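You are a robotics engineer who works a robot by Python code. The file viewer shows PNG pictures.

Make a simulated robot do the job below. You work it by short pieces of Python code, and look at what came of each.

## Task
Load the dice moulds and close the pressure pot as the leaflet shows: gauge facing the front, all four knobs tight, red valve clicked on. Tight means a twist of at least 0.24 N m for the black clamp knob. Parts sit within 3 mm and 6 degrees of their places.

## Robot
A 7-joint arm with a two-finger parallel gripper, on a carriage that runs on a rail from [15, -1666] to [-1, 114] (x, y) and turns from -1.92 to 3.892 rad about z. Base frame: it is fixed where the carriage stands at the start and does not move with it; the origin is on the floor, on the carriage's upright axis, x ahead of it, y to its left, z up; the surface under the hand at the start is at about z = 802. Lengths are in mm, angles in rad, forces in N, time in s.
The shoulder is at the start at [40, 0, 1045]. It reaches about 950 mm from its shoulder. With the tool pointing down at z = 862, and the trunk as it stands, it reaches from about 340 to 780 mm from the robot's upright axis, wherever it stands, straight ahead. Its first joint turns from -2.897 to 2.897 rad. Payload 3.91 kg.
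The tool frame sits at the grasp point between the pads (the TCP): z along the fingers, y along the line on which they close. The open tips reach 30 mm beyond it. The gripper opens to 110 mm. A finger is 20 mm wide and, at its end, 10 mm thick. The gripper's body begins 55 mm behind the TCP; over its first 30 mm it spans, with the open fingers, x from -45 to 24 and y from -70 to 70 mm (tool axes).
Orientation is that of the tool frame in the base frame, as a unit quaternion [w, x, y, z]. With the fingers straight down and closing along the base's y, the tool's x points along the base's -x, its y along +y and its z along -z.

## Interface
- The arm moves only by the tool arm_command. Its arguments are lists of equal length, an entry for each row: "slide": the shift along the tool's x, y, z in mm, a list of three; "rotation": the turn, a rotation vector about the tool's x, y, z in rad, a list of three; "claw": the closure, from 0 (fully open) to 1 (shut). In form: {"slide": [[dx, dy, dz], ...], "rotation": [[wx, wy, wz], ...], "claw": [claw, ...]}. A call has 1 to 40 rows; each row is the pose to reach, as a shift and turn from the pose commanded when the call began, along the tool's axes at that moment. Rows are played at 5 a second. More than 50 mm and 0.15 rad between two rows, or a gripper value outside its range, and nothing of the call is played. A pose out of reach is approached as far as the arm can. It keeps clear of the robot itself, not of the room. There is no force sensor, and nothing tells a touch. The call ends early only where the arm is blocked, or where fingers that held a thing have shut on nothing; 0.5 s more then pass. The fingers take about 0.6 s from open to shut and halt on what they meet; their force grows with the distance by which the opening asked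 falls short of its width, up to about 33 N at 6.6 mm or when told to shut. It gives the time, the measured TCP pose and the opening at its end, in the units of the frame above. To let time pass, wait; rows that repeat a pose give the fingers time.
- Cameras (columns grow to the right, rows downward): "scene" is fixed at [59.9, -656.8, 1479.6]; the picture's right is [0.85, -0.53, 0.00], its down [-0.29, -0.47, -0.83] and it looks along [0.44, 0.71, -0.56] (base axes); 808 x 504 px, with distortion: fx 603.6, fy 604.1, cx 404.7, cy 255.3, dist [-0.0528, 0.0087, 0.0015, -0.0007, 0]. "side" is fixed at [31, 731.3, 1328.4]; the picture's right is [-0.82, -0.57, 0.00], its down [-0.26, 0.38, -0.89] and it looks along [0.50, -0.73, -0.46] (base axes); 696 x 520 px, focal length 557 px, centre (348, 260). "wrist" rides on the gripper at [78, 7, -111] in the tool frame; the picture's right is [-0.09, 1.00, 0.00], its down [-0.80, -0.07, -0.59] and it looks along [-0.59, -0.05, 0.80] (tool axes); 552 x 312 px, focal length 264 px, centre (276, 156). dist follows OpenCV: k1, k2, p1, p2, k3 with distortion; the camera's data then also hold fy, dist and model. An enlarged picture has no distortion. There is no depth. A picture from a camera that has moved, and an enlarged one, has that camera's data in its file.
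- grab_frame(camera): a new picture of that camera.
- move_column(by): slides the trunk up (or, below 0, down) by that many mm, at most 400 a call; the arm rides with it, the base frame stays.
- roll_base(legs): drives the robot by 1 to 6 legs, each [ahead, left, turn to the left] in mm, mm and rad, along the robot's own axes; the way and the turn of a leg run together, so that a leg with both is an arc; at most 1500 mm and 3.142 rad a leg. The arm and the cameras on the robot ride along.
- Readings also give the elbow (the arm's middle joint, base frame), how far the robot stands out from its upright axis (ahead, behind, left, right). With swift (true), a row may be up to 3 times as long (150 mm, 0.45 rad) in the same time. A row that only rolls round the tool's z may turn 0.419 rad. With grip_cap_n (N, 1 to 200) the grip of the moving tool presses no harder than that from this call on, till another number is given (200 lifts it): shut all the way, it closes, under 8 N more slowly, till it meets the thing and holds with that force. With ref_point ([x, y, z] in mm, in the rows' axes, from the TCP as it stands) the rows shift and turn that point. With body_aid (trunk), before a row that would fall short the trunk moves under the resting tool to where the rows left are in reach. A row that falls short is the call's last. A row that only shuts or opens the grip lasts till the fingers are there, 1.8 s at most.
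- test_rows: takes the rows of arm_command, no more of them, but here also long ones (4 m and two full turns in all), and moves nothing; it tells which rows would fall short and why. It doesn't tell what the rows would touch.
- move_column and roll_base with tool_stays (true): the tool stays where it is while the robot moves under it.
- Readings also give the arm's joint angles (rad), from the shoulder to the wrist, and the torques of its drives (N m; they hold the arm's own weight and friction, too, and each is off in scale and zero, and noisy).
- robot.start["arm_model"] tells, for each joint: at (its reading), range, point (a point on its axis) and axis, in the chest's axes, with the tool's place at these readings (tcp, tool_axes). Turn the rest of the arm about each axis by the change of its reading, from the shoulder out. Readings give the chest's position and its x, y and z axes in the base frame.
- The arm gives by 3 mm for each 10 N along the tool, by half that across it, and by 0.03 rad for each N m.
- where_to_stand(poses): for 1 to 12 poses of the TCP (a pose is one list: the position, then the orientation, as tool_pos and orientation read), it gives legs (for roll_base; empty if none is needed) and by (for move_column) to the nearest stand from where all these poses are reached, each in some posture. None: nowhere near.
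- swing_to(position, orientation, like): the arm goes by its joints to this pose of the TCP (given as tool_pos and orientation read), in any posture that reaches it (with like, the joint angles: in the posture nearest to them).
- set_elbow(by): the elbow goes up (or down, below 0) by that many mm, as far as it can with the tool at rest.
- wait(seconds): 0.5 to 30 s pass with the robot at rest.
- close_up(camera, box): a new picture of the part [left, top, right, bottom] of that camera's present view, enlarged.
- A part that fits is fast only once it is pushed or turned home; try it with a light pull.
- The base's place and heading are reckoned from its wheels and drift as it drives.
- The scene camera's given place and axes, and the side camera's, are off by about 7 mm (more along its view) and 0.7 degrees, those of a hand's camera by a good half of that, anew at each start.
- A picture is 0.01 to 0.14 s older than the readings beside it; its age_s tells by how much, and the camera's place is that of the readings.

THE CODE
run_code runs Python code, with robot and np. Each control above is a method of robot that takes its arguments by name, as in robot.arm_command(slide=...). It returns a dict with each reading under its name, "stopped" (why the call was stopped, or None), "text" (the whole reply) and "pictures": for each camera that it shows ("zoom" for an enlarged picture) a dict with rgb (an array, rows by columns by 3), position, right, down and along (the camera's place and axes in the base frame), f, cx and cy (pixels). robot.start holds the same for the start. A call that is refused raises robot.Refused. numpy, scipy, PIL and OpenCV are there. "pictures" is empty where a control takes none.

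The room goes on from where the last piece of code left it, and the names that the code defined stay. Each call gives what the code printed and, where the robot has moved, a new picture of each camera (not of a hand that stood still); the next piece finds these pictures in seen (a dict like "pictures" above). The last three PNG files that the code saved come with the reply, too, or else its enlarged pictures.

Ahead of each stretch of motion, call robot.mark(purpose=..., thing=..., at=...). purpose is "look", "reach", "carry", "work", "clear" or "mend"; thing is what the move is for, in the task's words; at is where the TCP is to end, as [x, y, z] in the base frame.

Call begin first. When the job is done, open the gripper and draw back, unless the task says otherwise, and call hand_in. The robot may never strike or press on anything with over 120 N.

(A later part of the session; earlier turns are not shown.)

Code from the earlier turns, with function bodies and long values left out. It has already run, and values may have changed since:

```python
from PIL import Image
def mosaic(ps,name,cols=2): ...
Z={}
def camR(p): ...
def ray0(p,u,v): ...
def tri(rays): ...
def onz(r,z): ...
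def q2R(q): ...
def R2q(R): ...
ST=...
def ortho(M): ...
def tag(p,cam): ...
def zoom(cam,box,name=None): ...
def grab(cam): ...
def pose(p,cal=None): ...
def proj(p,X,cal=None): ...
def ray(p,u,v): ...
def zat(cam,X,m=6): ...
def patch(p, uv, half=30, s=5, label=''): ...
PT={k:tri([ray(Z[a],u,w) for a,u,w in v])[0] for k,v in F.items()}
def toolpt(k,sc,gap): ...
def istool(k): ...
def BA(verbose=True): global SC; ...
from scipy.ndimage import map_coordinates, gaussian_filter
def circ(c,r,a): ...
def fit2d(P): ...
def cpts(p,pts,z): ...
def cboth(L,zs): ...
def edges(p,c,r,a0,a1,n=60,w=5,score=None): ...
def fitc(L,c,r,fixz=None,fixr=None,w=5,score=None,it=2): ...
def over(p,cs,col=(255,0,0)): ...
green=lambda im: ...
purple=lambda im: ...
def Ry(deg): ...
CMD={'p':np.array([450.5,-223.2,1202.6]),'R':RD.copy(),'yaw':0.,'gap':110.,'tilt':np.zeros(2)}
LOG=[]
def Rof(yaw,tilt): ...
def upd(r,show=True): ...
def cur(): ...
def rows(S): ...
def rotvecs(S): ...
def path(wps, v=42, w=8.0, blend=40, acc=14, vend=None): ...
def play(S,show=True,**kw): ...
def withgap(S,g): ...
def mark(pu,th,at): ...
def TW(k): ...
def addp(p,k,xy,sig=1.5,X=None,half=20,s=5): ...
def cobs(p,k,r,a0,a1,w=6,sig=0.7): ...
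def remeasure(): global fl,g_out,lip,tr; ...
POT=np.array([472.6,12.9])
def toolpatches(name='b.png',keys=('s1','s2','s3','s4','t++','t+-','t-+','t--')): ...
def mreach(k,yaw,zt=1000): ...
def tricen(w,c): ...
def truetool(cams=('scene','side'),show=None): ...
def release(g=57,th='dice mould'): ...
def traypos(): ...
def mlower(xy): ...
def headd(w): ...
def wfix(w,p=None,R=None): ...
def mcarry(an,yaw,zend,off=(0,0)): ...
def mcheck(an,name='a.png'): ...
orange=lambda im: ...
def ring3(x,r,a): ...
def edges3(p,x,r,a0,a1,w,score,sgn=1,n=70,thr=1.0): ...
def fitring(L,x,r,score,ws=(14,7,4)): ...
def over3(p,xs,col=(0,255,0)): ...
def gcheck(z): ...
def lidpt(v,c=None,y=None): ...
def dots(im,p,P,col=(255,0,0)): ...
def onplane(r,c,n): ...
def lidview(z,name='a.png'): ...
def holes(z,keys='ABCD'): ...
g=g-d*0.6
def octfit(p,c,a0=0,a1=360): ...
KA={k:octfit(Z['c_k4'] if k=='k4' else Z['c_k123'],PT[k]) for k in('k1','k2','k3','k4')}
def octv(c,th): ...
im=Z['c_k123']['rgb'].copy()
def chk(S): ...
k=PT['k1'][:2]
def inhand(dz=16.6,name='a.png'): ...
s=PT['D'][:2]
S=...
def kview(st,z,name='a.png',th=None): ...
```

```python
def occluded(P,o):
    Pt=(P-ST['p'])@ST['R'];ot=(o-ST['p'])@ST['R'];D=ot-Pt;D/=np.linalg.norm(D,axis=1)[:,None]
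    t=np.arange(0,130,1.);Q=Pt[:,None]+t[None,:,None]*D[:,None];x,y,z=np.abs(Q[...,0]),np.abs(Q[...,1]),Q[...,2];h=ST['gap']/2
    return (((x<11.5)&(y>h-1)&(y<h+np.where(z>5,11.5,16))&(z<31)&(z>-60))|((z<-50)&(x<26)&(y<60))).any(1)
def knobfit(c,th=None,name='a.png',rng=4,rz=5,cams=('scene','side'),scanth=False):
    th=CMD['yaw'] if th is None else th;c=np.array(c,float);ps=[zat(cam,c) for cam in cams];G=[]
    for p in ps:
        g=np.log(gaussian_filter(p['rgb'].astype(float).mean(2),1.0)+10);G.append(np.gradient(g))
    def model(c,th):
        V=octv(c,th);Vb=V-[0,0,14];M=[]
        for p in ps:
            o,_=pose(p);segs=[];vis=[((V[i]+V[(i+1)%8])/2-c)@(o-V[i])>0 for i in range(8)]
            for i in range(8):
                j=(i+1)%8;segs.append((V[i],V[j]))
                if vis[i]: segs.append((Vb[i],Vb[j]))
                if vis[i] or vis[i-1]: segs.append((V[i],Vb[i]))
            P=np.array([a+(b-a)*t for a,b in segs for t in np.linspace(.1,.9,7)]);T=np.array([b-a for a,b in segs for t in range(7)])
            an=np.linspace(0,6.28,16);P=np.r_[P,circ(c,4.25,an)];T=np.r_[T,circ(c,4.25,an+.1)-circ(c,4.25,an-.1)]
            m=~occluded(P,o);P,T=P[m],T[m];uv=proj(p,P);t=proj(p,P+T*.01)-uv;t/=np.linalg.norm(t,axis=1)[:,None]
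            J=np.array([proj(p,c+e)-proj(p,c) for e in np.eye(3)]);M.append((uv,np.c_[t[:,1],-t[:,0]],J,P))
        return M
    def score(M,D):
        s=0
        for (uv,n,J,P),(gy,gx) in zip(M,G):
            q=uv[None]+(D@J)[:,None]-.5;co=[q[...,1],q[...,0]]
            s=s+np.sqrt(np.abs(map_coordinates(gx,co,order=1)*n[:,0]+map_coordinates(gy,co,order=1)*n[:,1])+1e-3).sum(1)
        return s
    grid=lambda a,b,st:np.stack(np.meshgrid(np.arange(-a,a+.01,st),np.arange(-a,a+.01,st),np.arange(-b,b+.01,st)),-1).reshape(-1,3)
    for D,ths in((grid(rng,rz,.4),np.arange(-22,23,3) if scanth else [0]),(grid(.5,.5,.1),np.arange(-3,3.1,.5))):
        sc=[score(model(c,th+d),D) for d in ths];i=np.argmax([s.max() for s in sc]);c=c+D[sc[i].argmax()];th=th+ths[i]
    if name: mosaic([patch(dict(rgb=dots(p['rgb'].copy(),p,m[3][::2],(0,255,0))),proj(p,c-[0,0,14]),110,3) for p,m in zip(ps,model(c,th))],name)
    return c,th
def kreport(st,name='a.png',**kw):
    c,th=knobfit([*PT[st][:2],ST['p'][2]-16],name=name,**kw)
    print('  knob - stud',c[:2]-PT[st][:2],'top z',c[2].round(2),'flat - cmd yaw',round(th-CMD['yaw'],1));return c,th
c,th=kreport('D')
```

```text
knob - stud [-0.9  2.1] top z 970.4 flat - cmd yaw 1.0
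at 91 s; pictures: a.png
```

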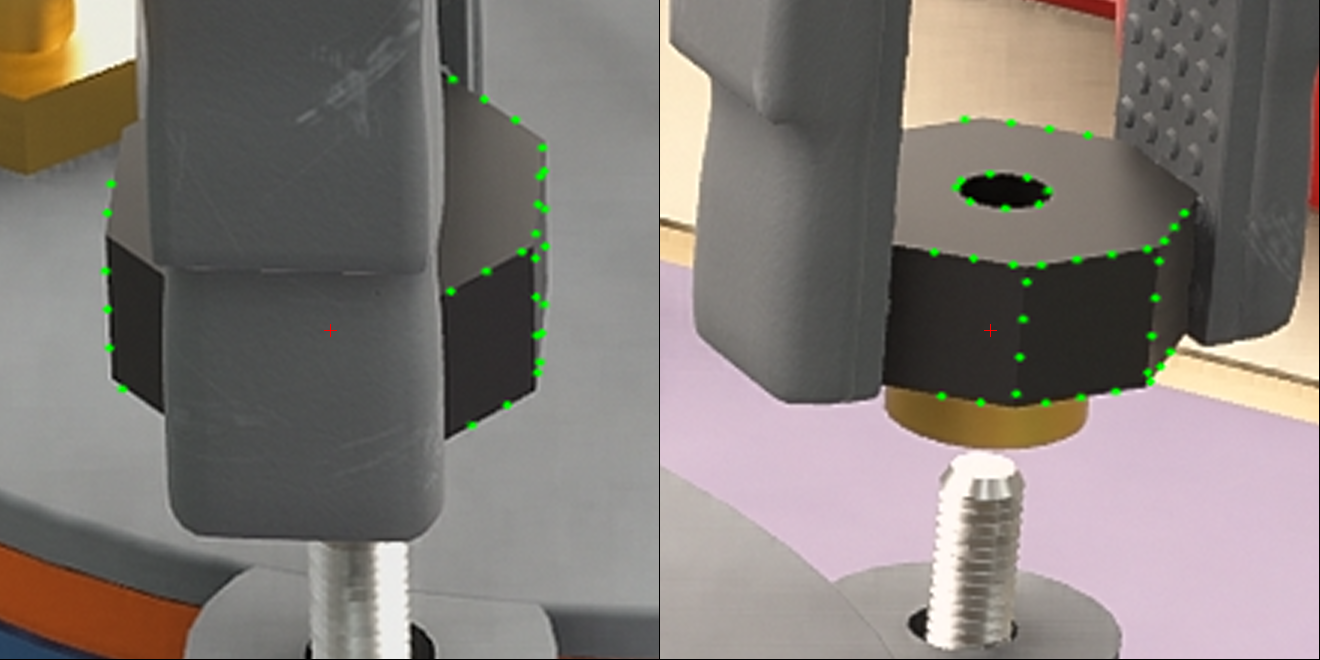

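```python
s=CMD['p'][:2]+[0.8,-1.8]
mark('carry','black clamp knob',[*s,975])
play(path([dict(p=[*s,982],v=3,b=1),dict(z=975,v=3)]))
c,th=kreport('D');o=inhand(16,None)
```

```text
t 92.3 cmd [394.07 -69.82 975.  ] 145.0 err [-0.87  0.52  4.9 ] [ 0.03  0.11 -0.02] gap 32.5 stop None 
  q [1.232, 0.269, 1.152, 2.251, -0.342, 0.812, -2.382] tau [0.89, -6.18, 0.41, -4.31, -0.15, -0.44, -0.25]
  knob - stud [ 1.1 -1.2] top z 963.4 flat - cmd yaw 1.0
knob in hand [ 0.29 -0.28 16.  ] [4.24 0.03] flat -1.0
at 92 s; pictures: scene, wrist, side, a.png
```

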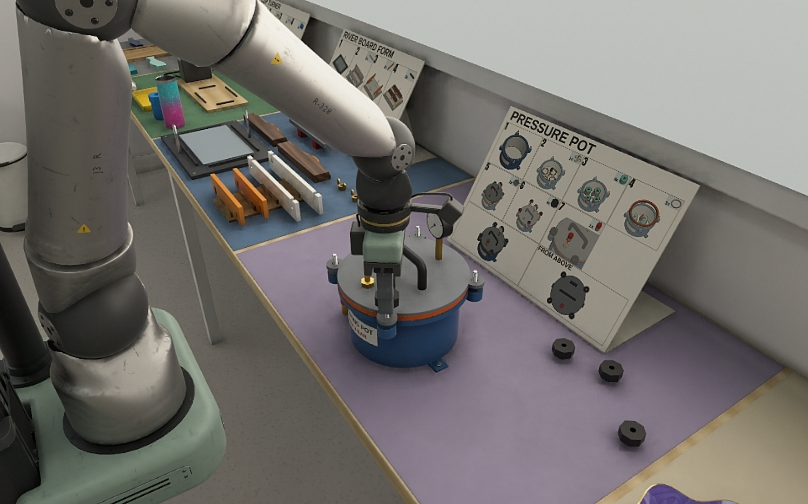

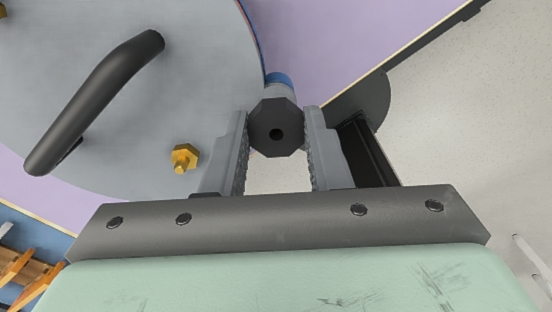

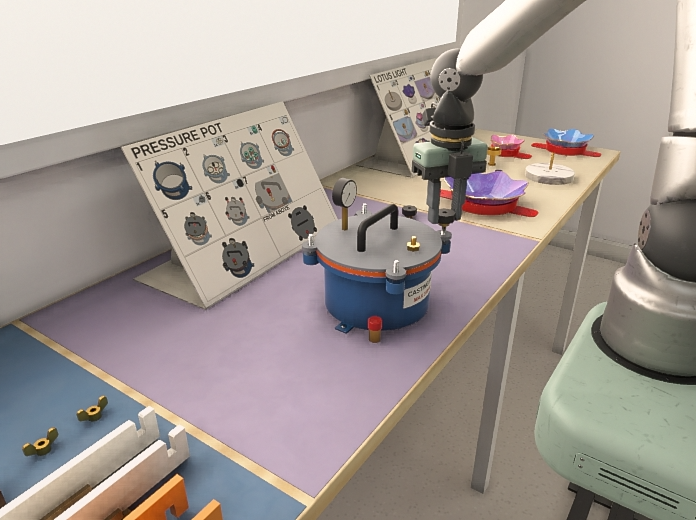

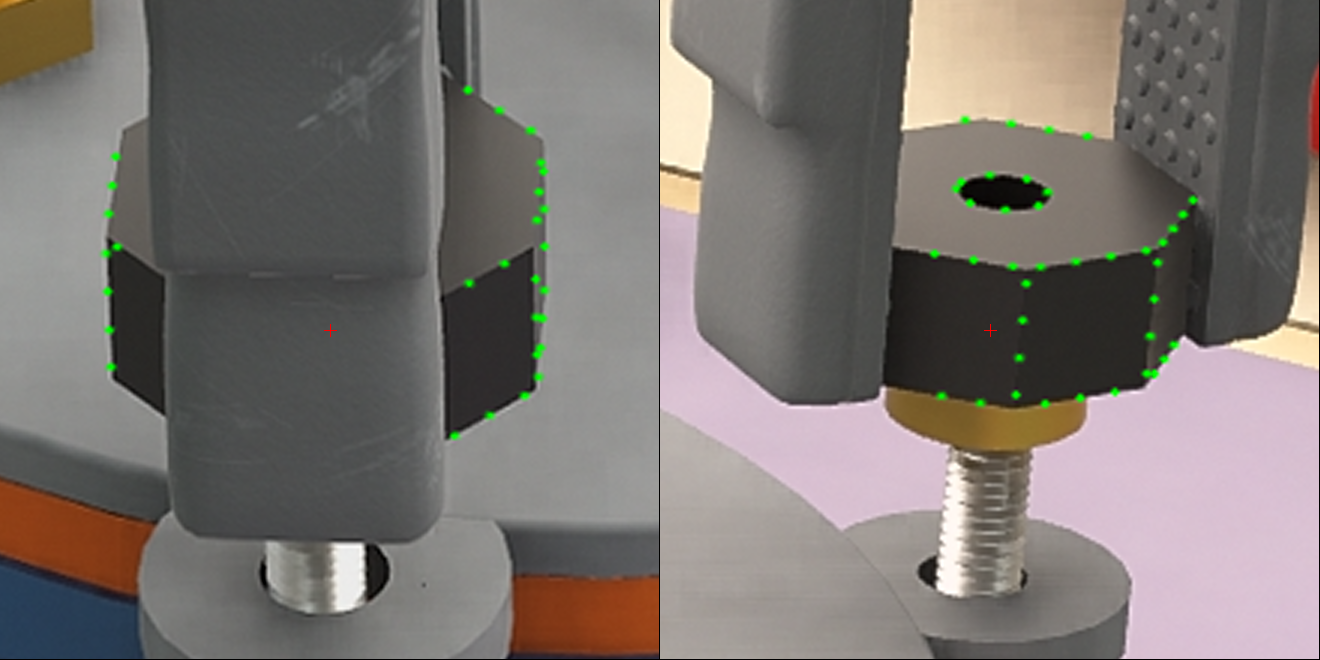

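```python
s=PT['D'][:2]+[-0.2,-0.5]
mark('carry','black clamp knob',[*s,975])
play(path([dict(p=[*s,978.8],v=3,b=0.3),dict(z=975,v=2)]))
c,th=kreport('D');o=inhand(16,None)
```

```text
t 93.5 cmd [393.07 -68.52 975.  ] 145.0 err [-0.57  0.32  0.6 ] [ 0.03  0.11 -0.02] gap 32.5 stop None 
  q [1.223, 0.274, 1.143, 2.26, -0.351, 0.799, -2.374] tau [0.34, -7.34, 1.21, -6.54, -0.11, -0.16, -0.18]
  knob - stud [ 0.4 -0.3] top z 959.2 flat - cmd yaw 0.0
knob in hand [ 0.5  -0.42 16.  ] [4.24 0.03] flat 6.5
at 93 s; pictures: scene, wrist, side, a.png
```

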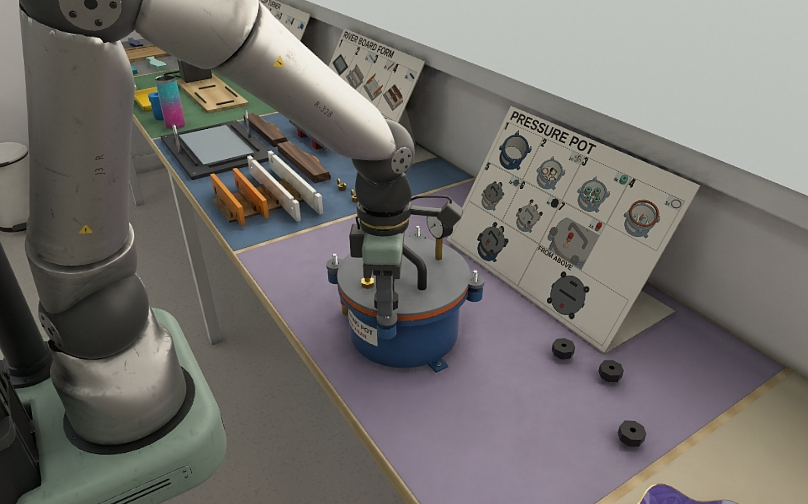

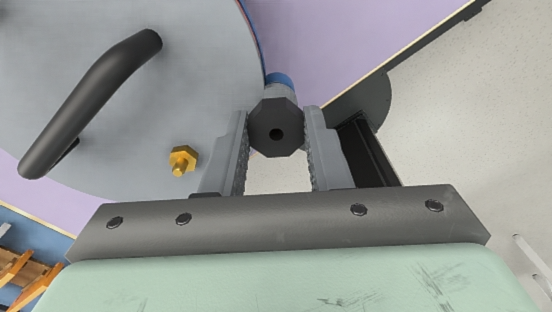

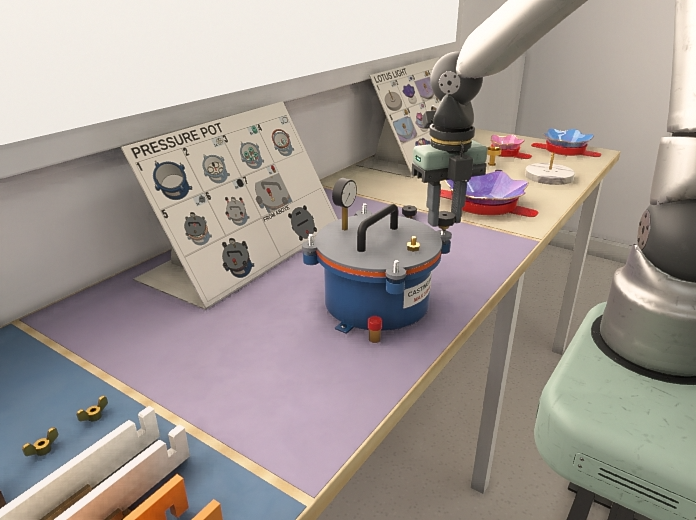

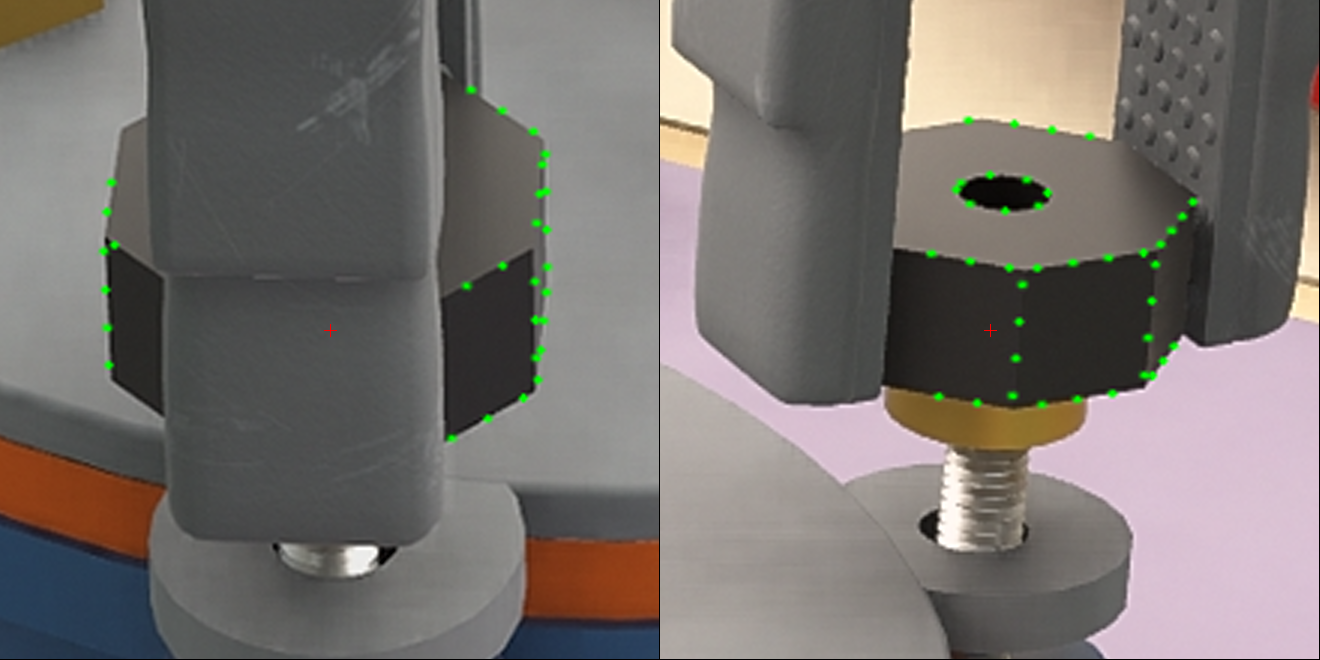

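```python
mark('carry','black clamp knob',[*s,969])
play(path([dict(z=969,v=3)]))
c,th=kreport('D')
```

```text
t 94.3 cmd [393.07 -68.52 969.  ] 145.0 err [0.33 0.12 0.6 ] [-0.18  0.18 -0.02] gap 32.5 stop None 
  q [1.199, 0.288, 1.124, 2.265, -0.375, 0.789, -2.349] tau [-0.04, -7.08, 2.18, -6.39, 0.13, -0.55, -0.21]
  knob - stud [0.3 0.1] top z 953.5 flat - cmd yaw 0.0
at 94 s; pictures: scene, wrist, side, a.png
```

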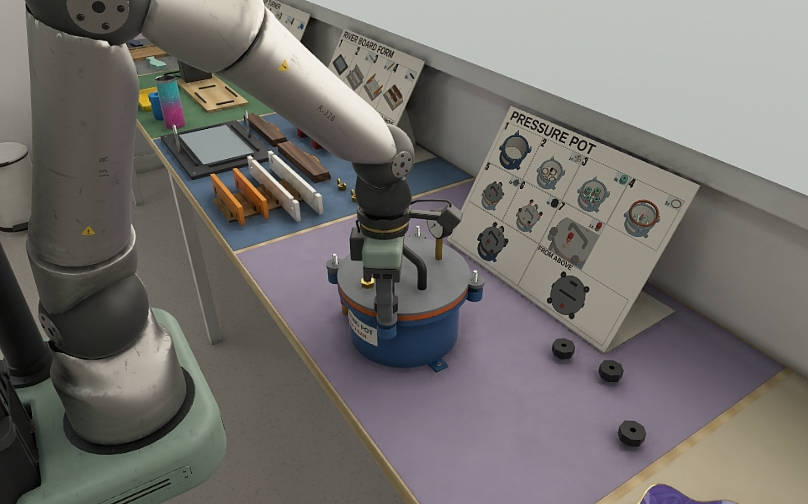

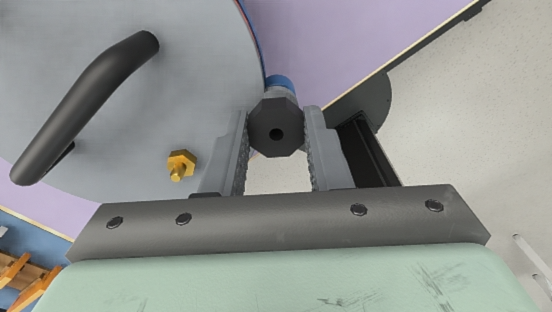

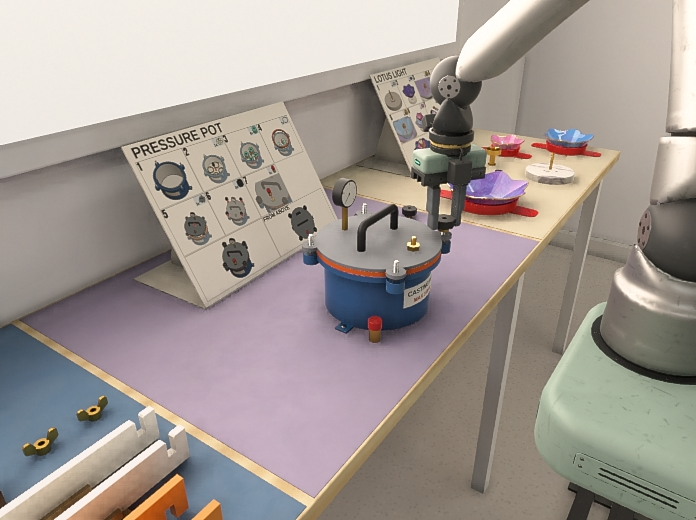

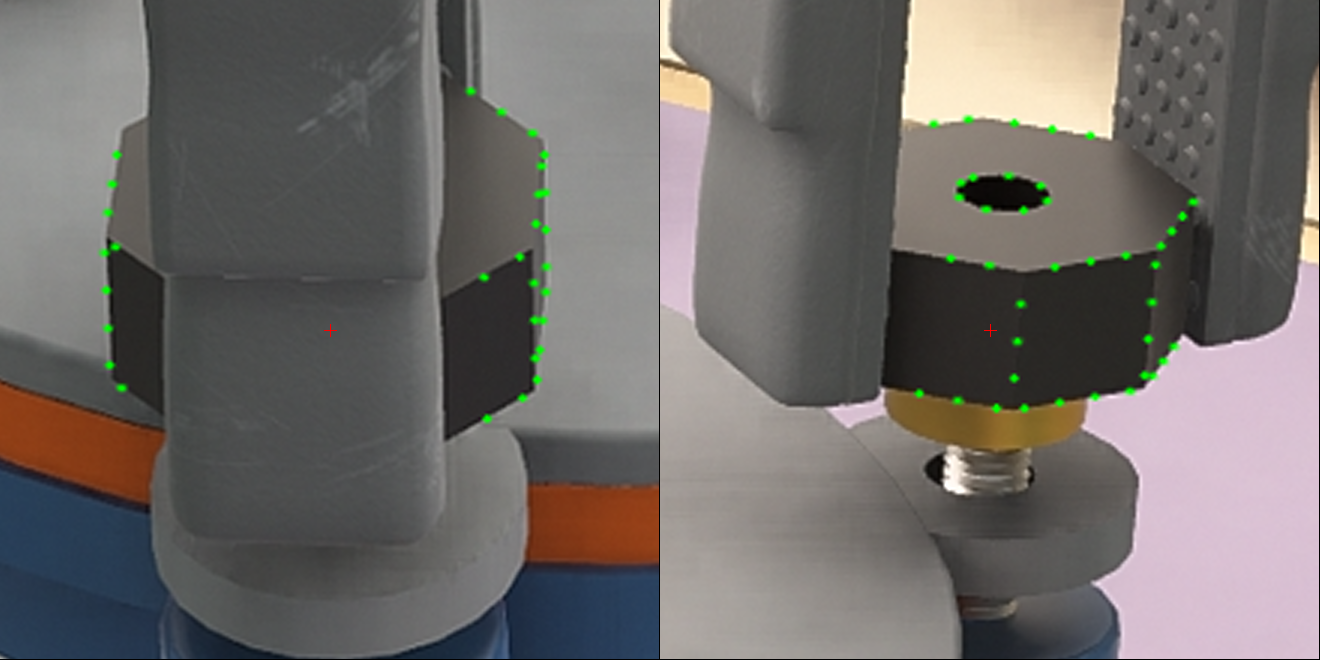

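```python
mark('carry','black clamp knob',[*s,963.5])
play(path([dict(z=963.5,v=3)]))
c,th=kreport('D')
```

```text
t 94.9 cmd [393.07 -68.52 963.5 ] 145.0 err [-2.37  1.32  2.8 ] [-0.07  0.14 -0.02] gap 32.5 stop None 
  q [1.189, 0.295, 1.115, 2.271, -0.386, 0.778, -2.34] tau [-1.28, -6.42, 3.13, -3.74, 0.81, -0.42, -0.27]
  knob - stud [-0.4 -0.2] top z 950.2 flat - cmd yaw 0.5
at 95 s; pictures: scene, wrist, side, a.png
```

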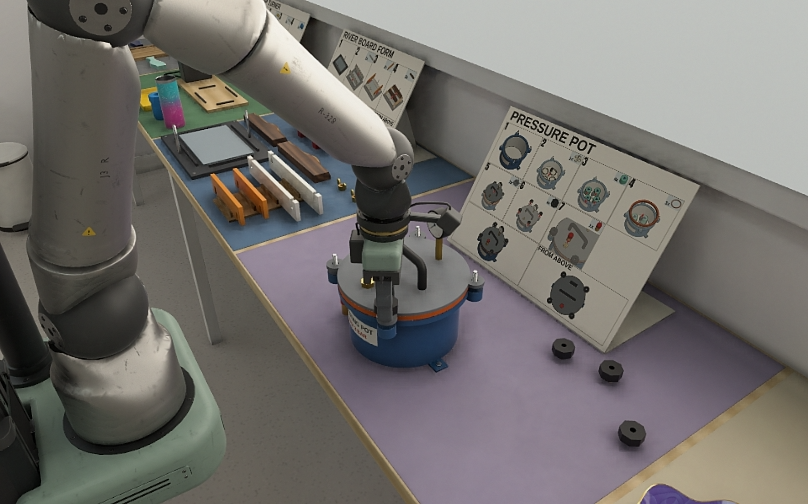

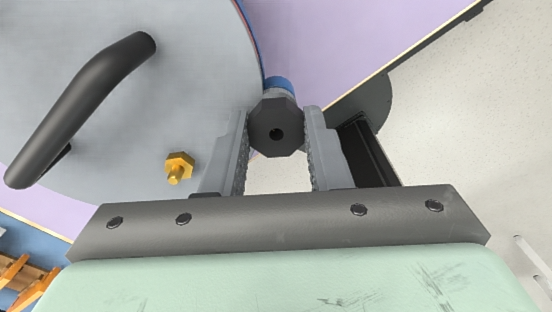

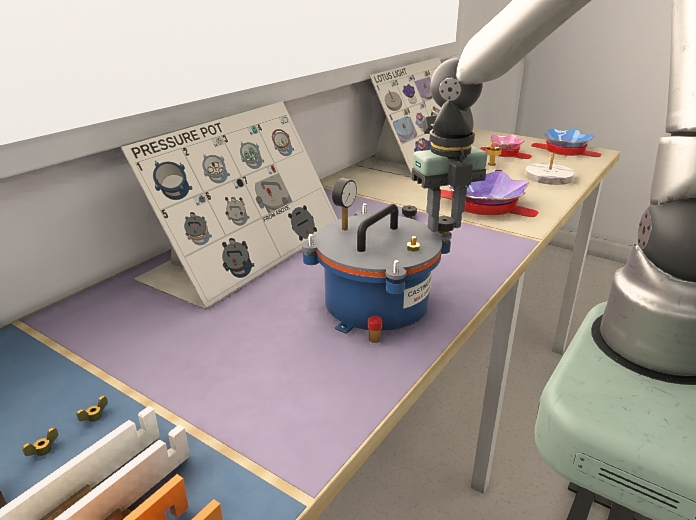

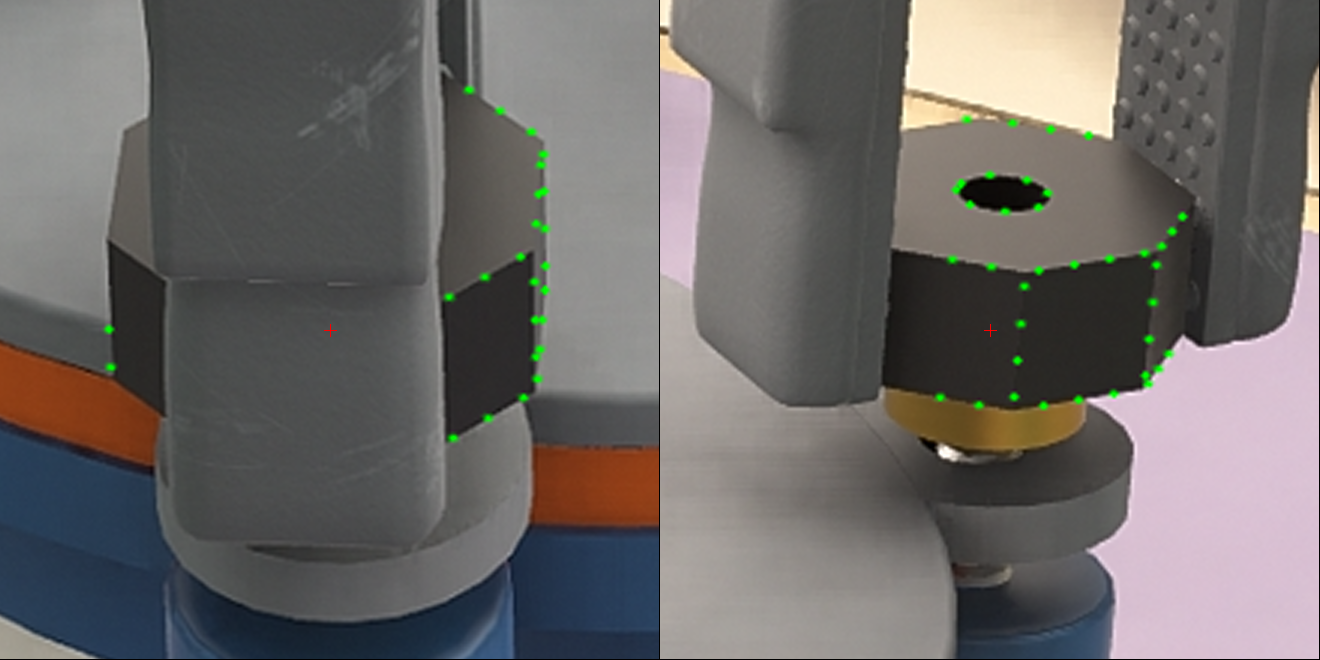

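```python
def rollrows(to,step=22,gap=None):
    y0=CMD['yaw'];n=max(1,int(np.ceil(abs(to-y0)/step)));S=[]
    for y in np.linspace(y0,to,n+1)[1:]:
        s=cur();s[3]=y
        if gap is not None: s[4]=gap
        S.append(s)
    return S
mark('work','black clamp knob',CMD['p'])
play(rollrows(25,20))
c,th=kreport('D');truetool()
```

```text
t 96.7 cmd [393.07 -68.52 963.5 ] 25.0 err [-2.37  1.22  2.4 ] [ 0.11  0.02 -0.18] gap 32.5 stop None 
  q [0.784, 0.178, 0.639, 2.272, -0.157, 0.733, -0.471] tau [-0.47, -7.55, 0.41, -4.64, 0.3, -0.66, -0.06]
  knob - stud [-0.3 -0.4] top z 949.9 flat - cmd yaw 0.5
  true tool - cmd [-0.06  0.4   1.84] n ['sc', 'sc', 'sc'] res 0.6
at 97 s; pictures: scene, wrist, side, a.png
```

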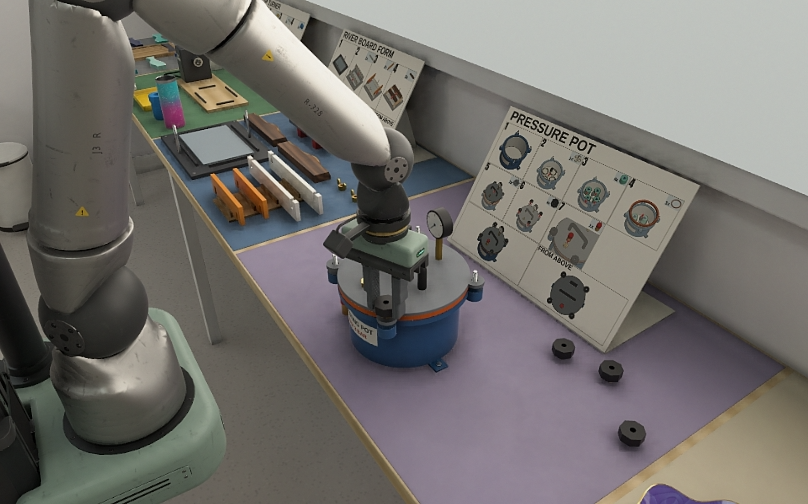

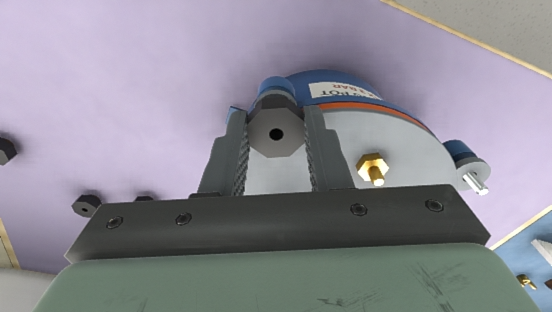

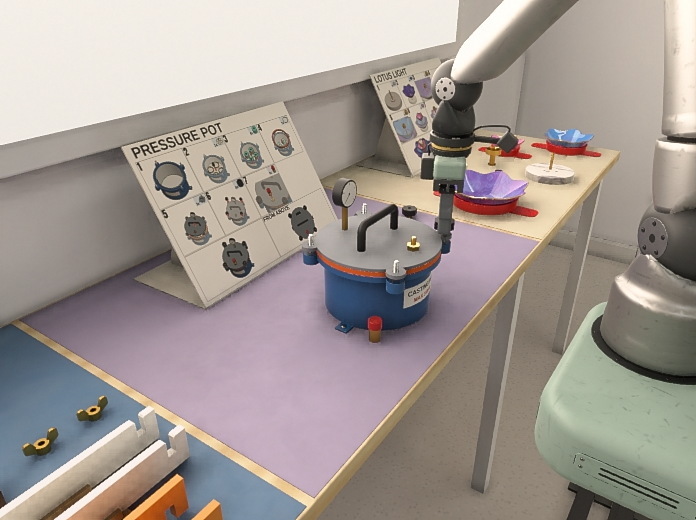

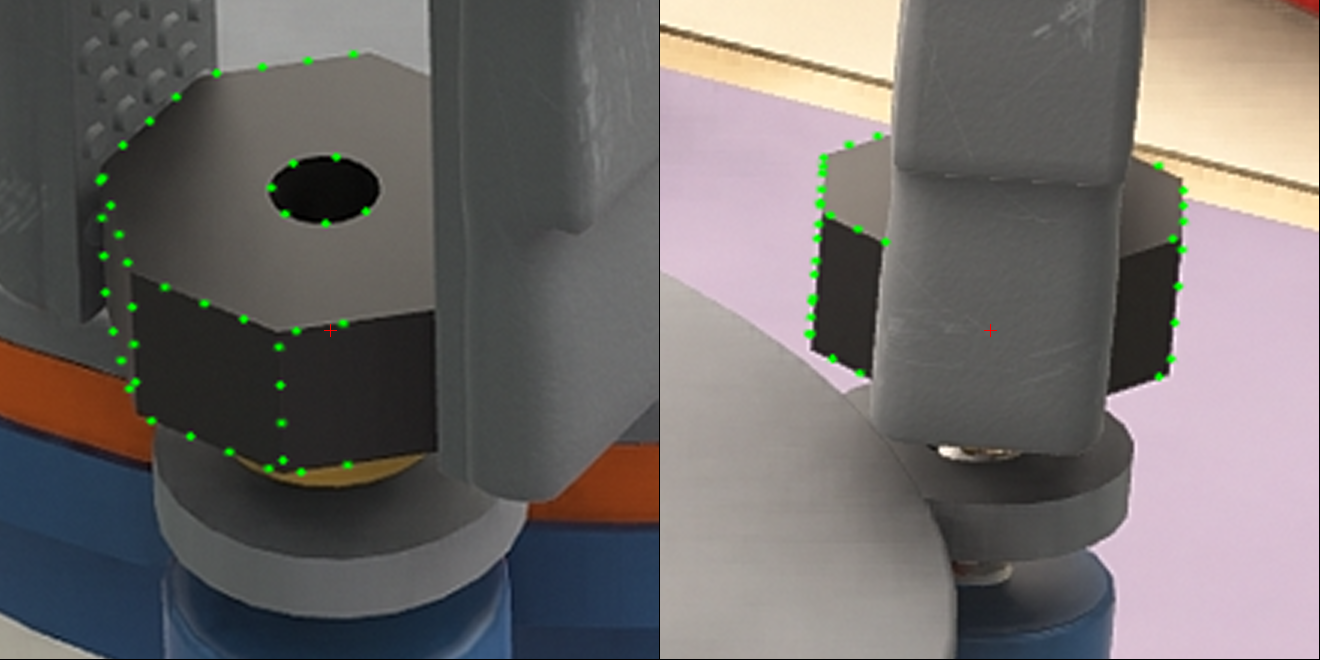

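```python
AL="joints allow a turn about the tool's z of"
print(ST['r'][AL])
S=rollrows(-170,22);chk(S)
play(S);print(ST['r'][AL])
c,th=kreport('D');truetool()
```

```text
[3.665, -3.491]
9 every row is in reach
t 98.9 cmd [393.07 -68.52 963.5 ] -170.0 err [-0.47  0.52  1.7 ] [-0.12  0.1  -0.02] gap 32.5 stop None 
  q [0.408, 0.152, 0.234, 2.272, -0.056, 0.724, 2.834] tau [0.12, -9.07, -0.31, -7.48, 0.3, -0.95, -0.23]
[0.175, -6.283]
  knob - stud [-0.2 -0.3] top z 949.1 flat - cmd yaw 0.5
at 99 s; pictures: scene, wrist, side, a.png
```

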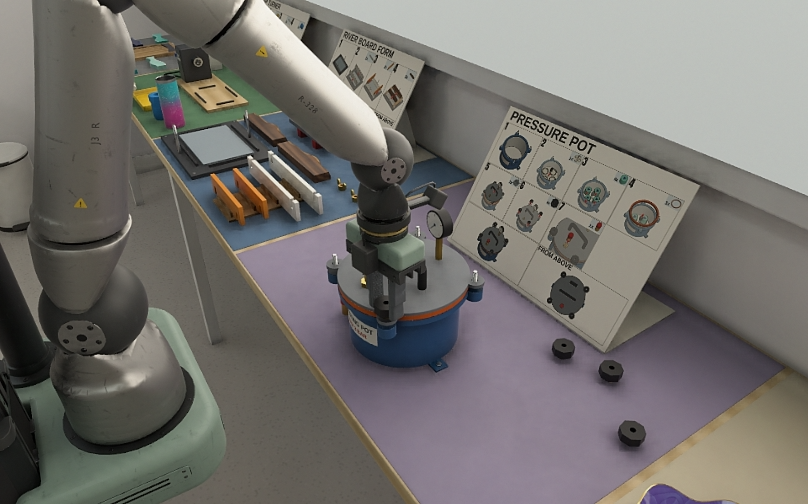

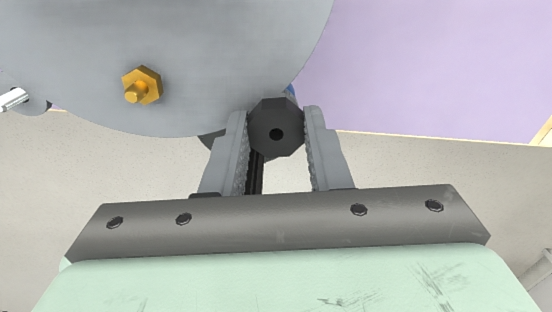

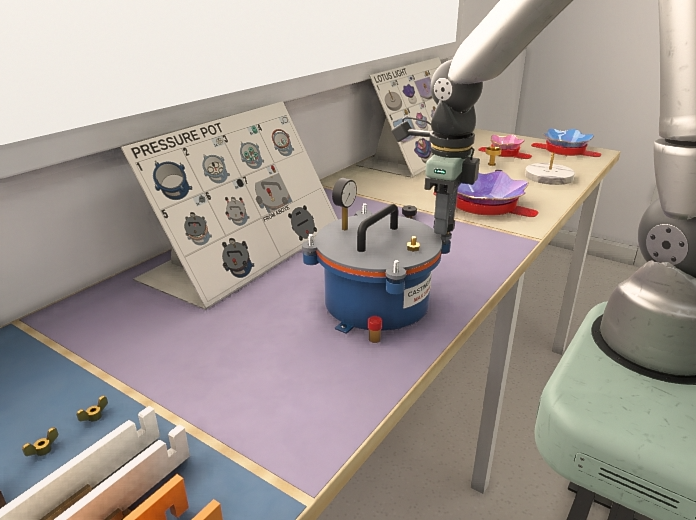

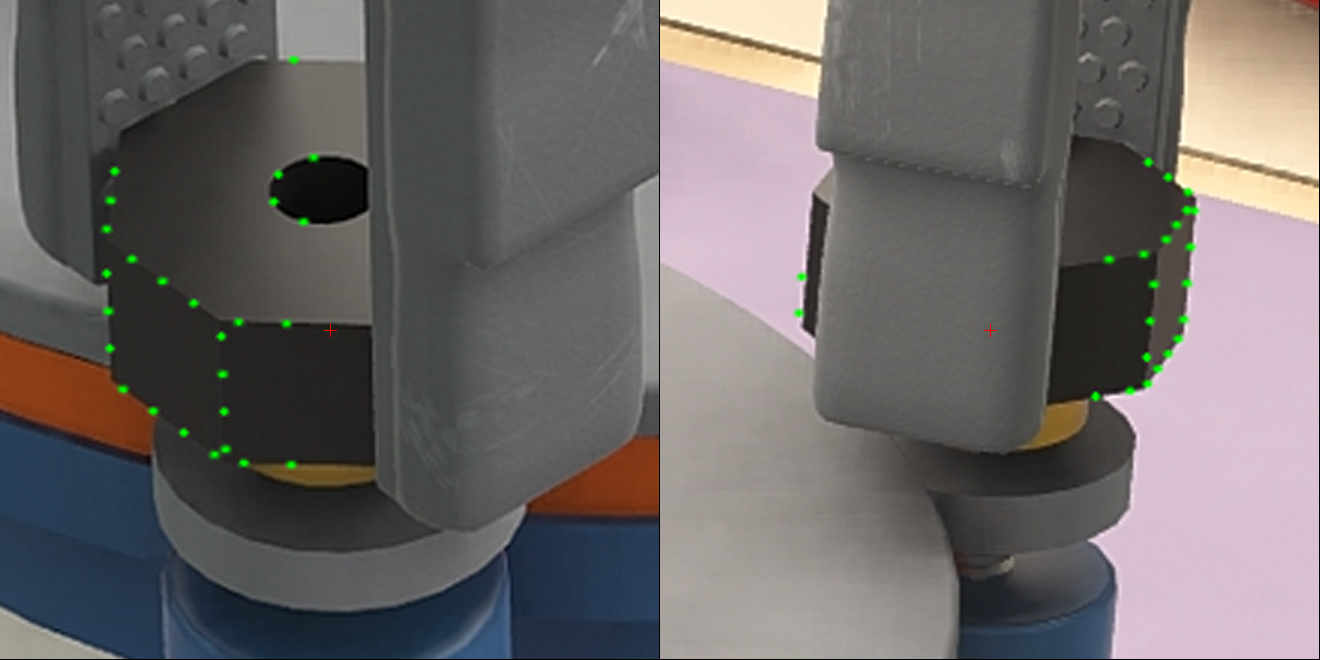

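```python
def lidz():
    a=zat('scene',[*POT,924.5],4.6);b=zat('side',[*POT,924.5],4.5)
    for k,r1,r2 in (('C',(110,190),(150,200)),('A',(-30,40),(-60,30))):
        c=[*PT[k][:2],924.6];print(k,fitc([(zat('scene',c),150,330),(zat('side',c),30,210)],c,5.1,w=3,score=lambda im:-im.mean(2)))
    c=[407.3,12.3,946];a=zat('scene',c);b=zat('side',c)
    mosaic([patch(p,proj(p,c),50,6) for p in(a,b)],'b.png');return a,b
na,nb=lidz()
def regrip(to,z,xy=None):
    mark('work','black clamp knob',[*CMD['p'][:2],z])
    S=withgap([],48)+rollrows(to,23.5,gap=48)
    s=S[-1].copy();s[2]=z
    if xy is not None: s[:2]=xy
    s[4]=44;S.append(s)
    play(withgap(S,0),show=False);assert 31<ST['gap']<34.6,ST['gap']
regrip(145,964.3)
play(rollrows(-170,22.5))
c,th=kreport('D')
```

```text
C [391.47  91.89 924.9    5.3    0.23]
A [554.07 -66.88 924.14   5.12   0.32]
t 107.5 cmd [393.07 -68.52 964.3 ] -170.0 err [-0.37  0.62 -1.1 ] [ 0.11  0.01 -0.36] gap 32.5 stop None 
  q [0.353, 0.152, 0.171, 2.274, -0.033, 0.717, 2.813] tau [0.54, -13.61, -0.22, -8.23, 0.0, -0.22, -0.38]
  knob - stud [-0.3 -0.2] top z 948.0 flat - cmd yaw 0.5
at 108 s; pictures: scene, wrist, side, b.png, a.png
```

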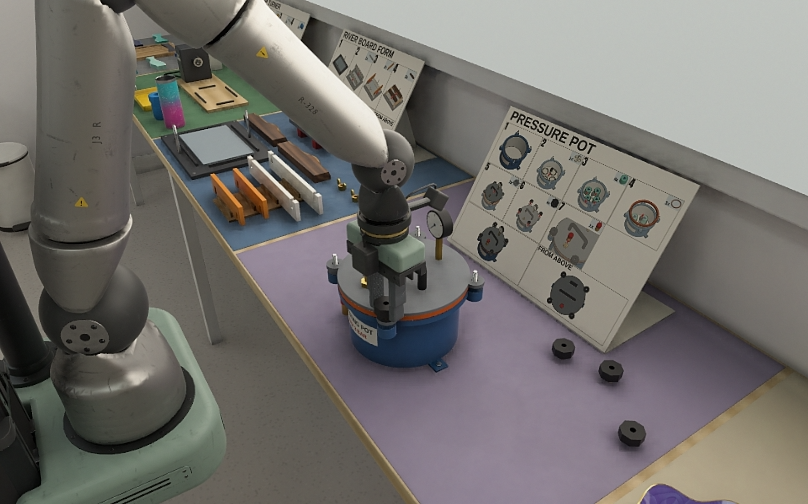

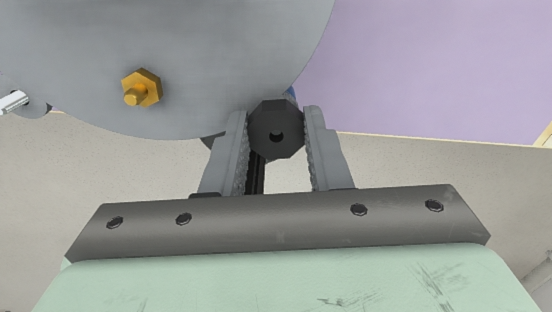

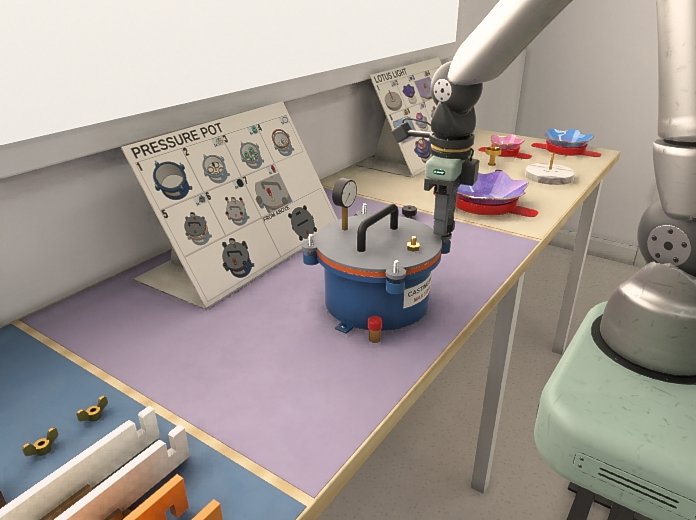

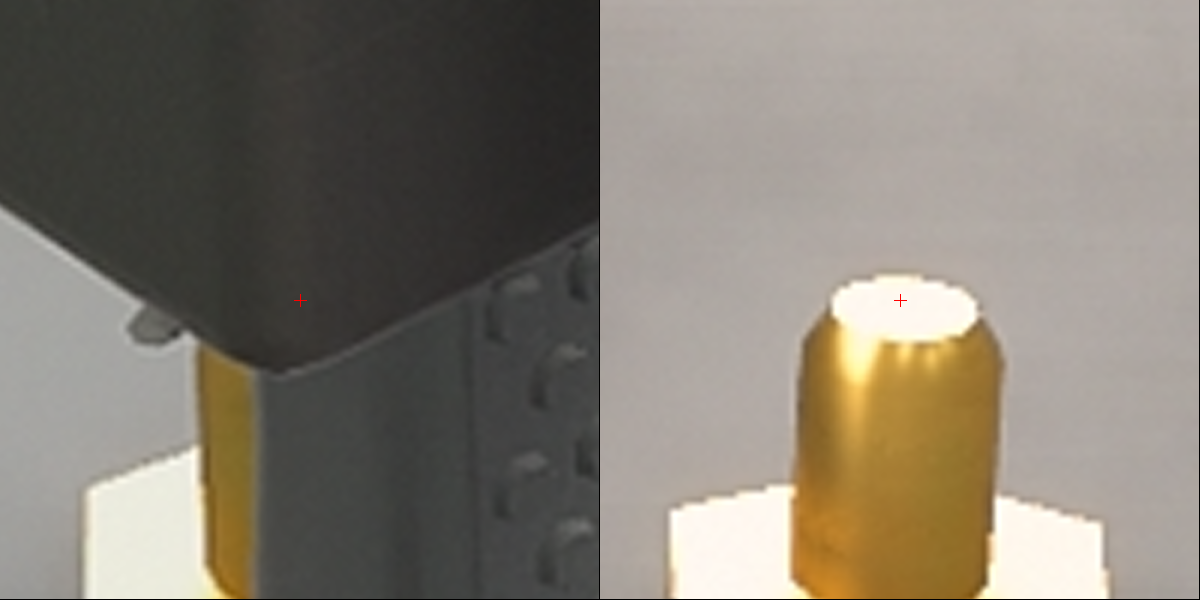

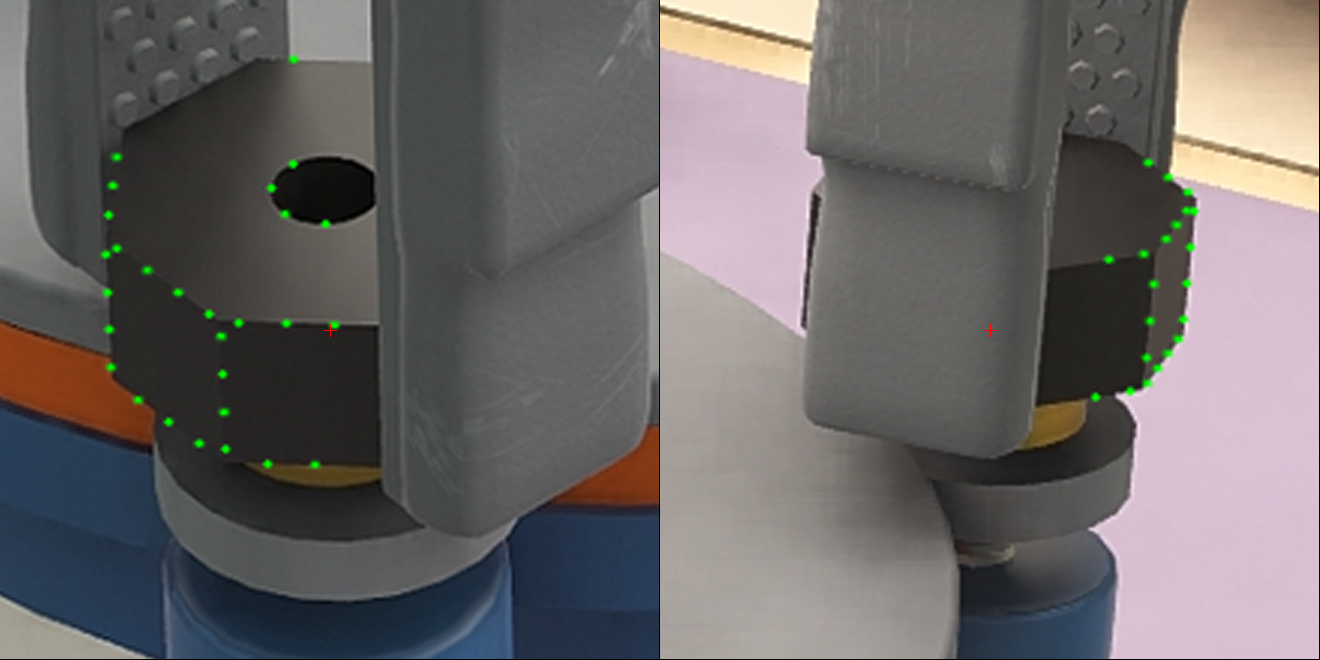

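```python
regrip(145,963.3)
def tight():
    r=ST['r'];return r['joint torques'][6]+0.21,LOG[-1][3][2]
for to in(-80,-125,-170):
    play(rollrows(to,22.5));c,th=kreport('D');print(tight())
    if tight()[0]>0.3: break
```

```text
t 114.8 cmd [393.07 -68.52 963.3 ] -80.0 err [-1.17 -0.38  0.6 ] [ 0.01 -0.16 -0.02] gap 32.5 stop None 
  q [0.529, 0.157, 0.361, 2.278, -0.084, 0.716, 1.29] tau [-0.57, -11.11, 0.85, -6.87, 0.55, -0.45, -0.13]
  knob - stud [-0.5 -0.2] top z 947.2 flat - cmd yaw 0.5
(0.07999999999999999, np.float64(-0.021915426804643246))
t 115.7 cmd [393.07 -68.52 963.3 ] -125.0 err [-1.17 -0.38  0.5 ] [ 0.    0.   -0.49] gap 32.5 stop None 
  q [0.419, 0.154, 0.246, 2.278, -0.059, 0.716, 2.058] tau [-1.1, -11.89, 0.87, -7.92, 0.35, -0.73, -0.12]
  knob - stud [-0.4 -0.3] top z 947.1 flat - cmd yaw -0.5
(0.09, np.float64(-0.4862564425013657))
t 116.6 cmd [393.07 -68.52 963.3 ] -170.0 err [-1.17 -0.28  0.3 ] [-0.24  0.09 -0.02] gap 32.5 stop None 
  q [0.316, 0.15, 0.136, 2.276, -0.037, 0.716, 2.813] tau [-0.28, -11.73, 0.9, -8.05, 0.38, -0.5, -0.25]
  knob - stud [-0.3 -0.4] top z 947.0 flat - cmd yaw -0.5
(-0.04000000000000001, np.float64(-0.015837641409725732))
at 117 s; pictures: scene, wrist, side, a.png
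```

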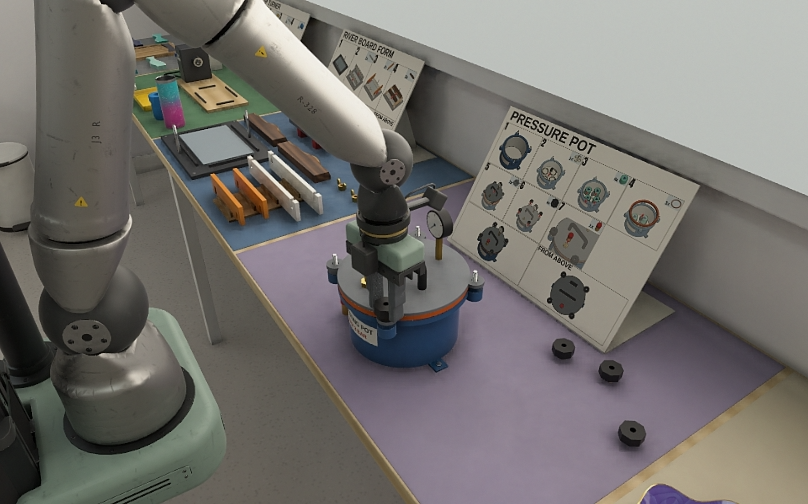

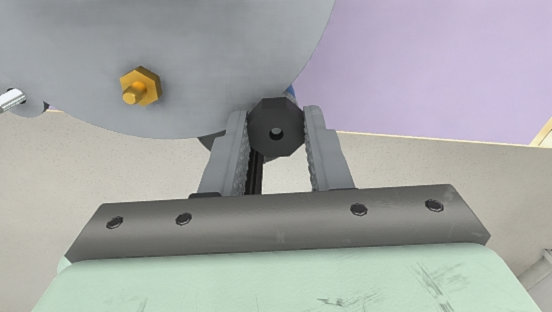

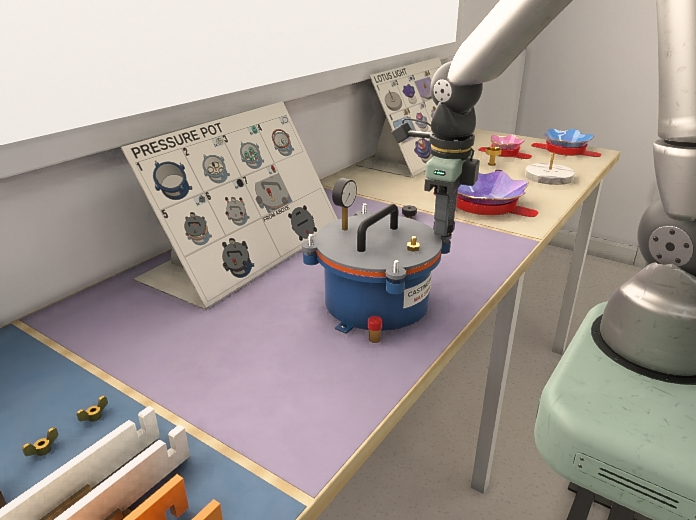

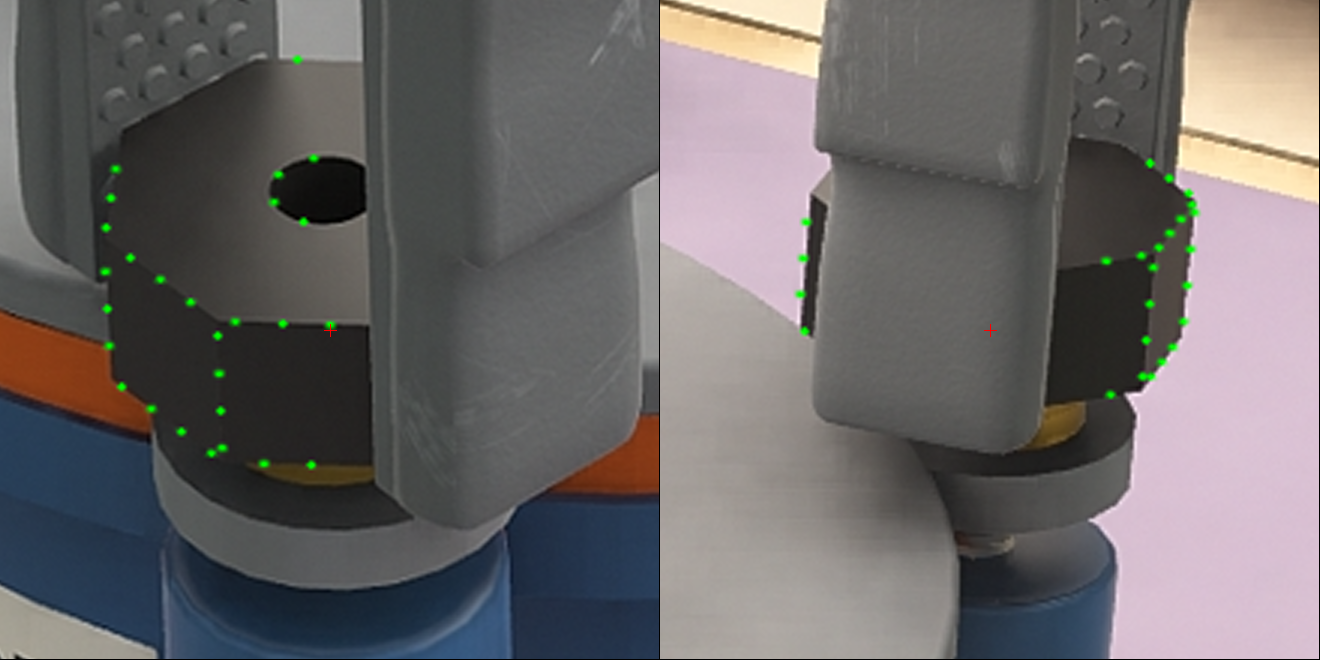

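```python
regrip(100,962.7)
for to in(-15,-35,-50,-65,-80,-95):
    play(rollrows(to,20));c,th=kreport('D');print(945+100-to,tight())
    if tight()[0]>0.2: break
```

```text
t 123.1 cmd [393.07 -68.52 962.7 ] -15.0 err [-0.97 -0.48  1.3 ] [0.37 0.18 0.05] gap 32.5 stop None 
  q [0.646, 0.168, 0.487, 2.274, -0.113, 0.724, 0.18] tau [0.48, -8.96, -0.6, -5.39, -0.1, -0.06, -0.23]
  knob - stud [-0.2 -0.2] top z 946.5 flat - cmd yaw 0.0
1060 (-0.020000000000000018, np.float64(0.053154316052659106))
t 123.8 cmd [393.07 -68.52 962.7 ] -35.0 err [-1.07 -0.48  1.2 ] [0.25 0.04 0.09] gap 32.5 stop None 
  q [0.595, 0.164, 0.431, 2.274, -0.098, 0.723, 0.513] tau [0.54, -9.91, -0.76, -7.26, 0.04, -0.54, -0.27]
  knob - stud [-0.4 -0.2] top z 946.5 flat - cmd yaw -1.0
1080 (-0.060000000000000026, np.float64(0.08688358787721975))
t 124.3 cmd [393.07 -68.52 962.7 ] -50.0 err [-1.07 -0.58  1.2 ] [ 0.36 -0.04  0.2 ] gap 32.5 stop None 
  q [0.559, 0.161, 0.389, 2.276, -0.086, 0.719, 0.759] tau [0.35, -10.68, -0.99, -5.42, 0.11, -0.23, -0.03]
  knob - stud [-0.4 -0.2] top z 946.4 flat - cmd yaw 0.5
1095 (0.18, np.float64(0.2015982783954744))
t 124.9 cmd [393.07 -68.52 962.7 ] -65.0 err [-1.17 -0.48  1.1 ] [ 0.04 -0.16  0.83] gap 32.5 stop None 
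  q [0.586, 0.162, 0.422, 2.276, -0.101, 0.719, 1.03] tau [0.25, -10.24, -0.13, -5.88, 0.46, -0.34, 0.27]
  knob - stud [-0.5 -0.2] top z 946.4 flat - cmd yaw 1.0
1110 (0.48, np.float64(0.8312763625762231))
at 125 s; pictures: scene, wrist, side, a.png
```

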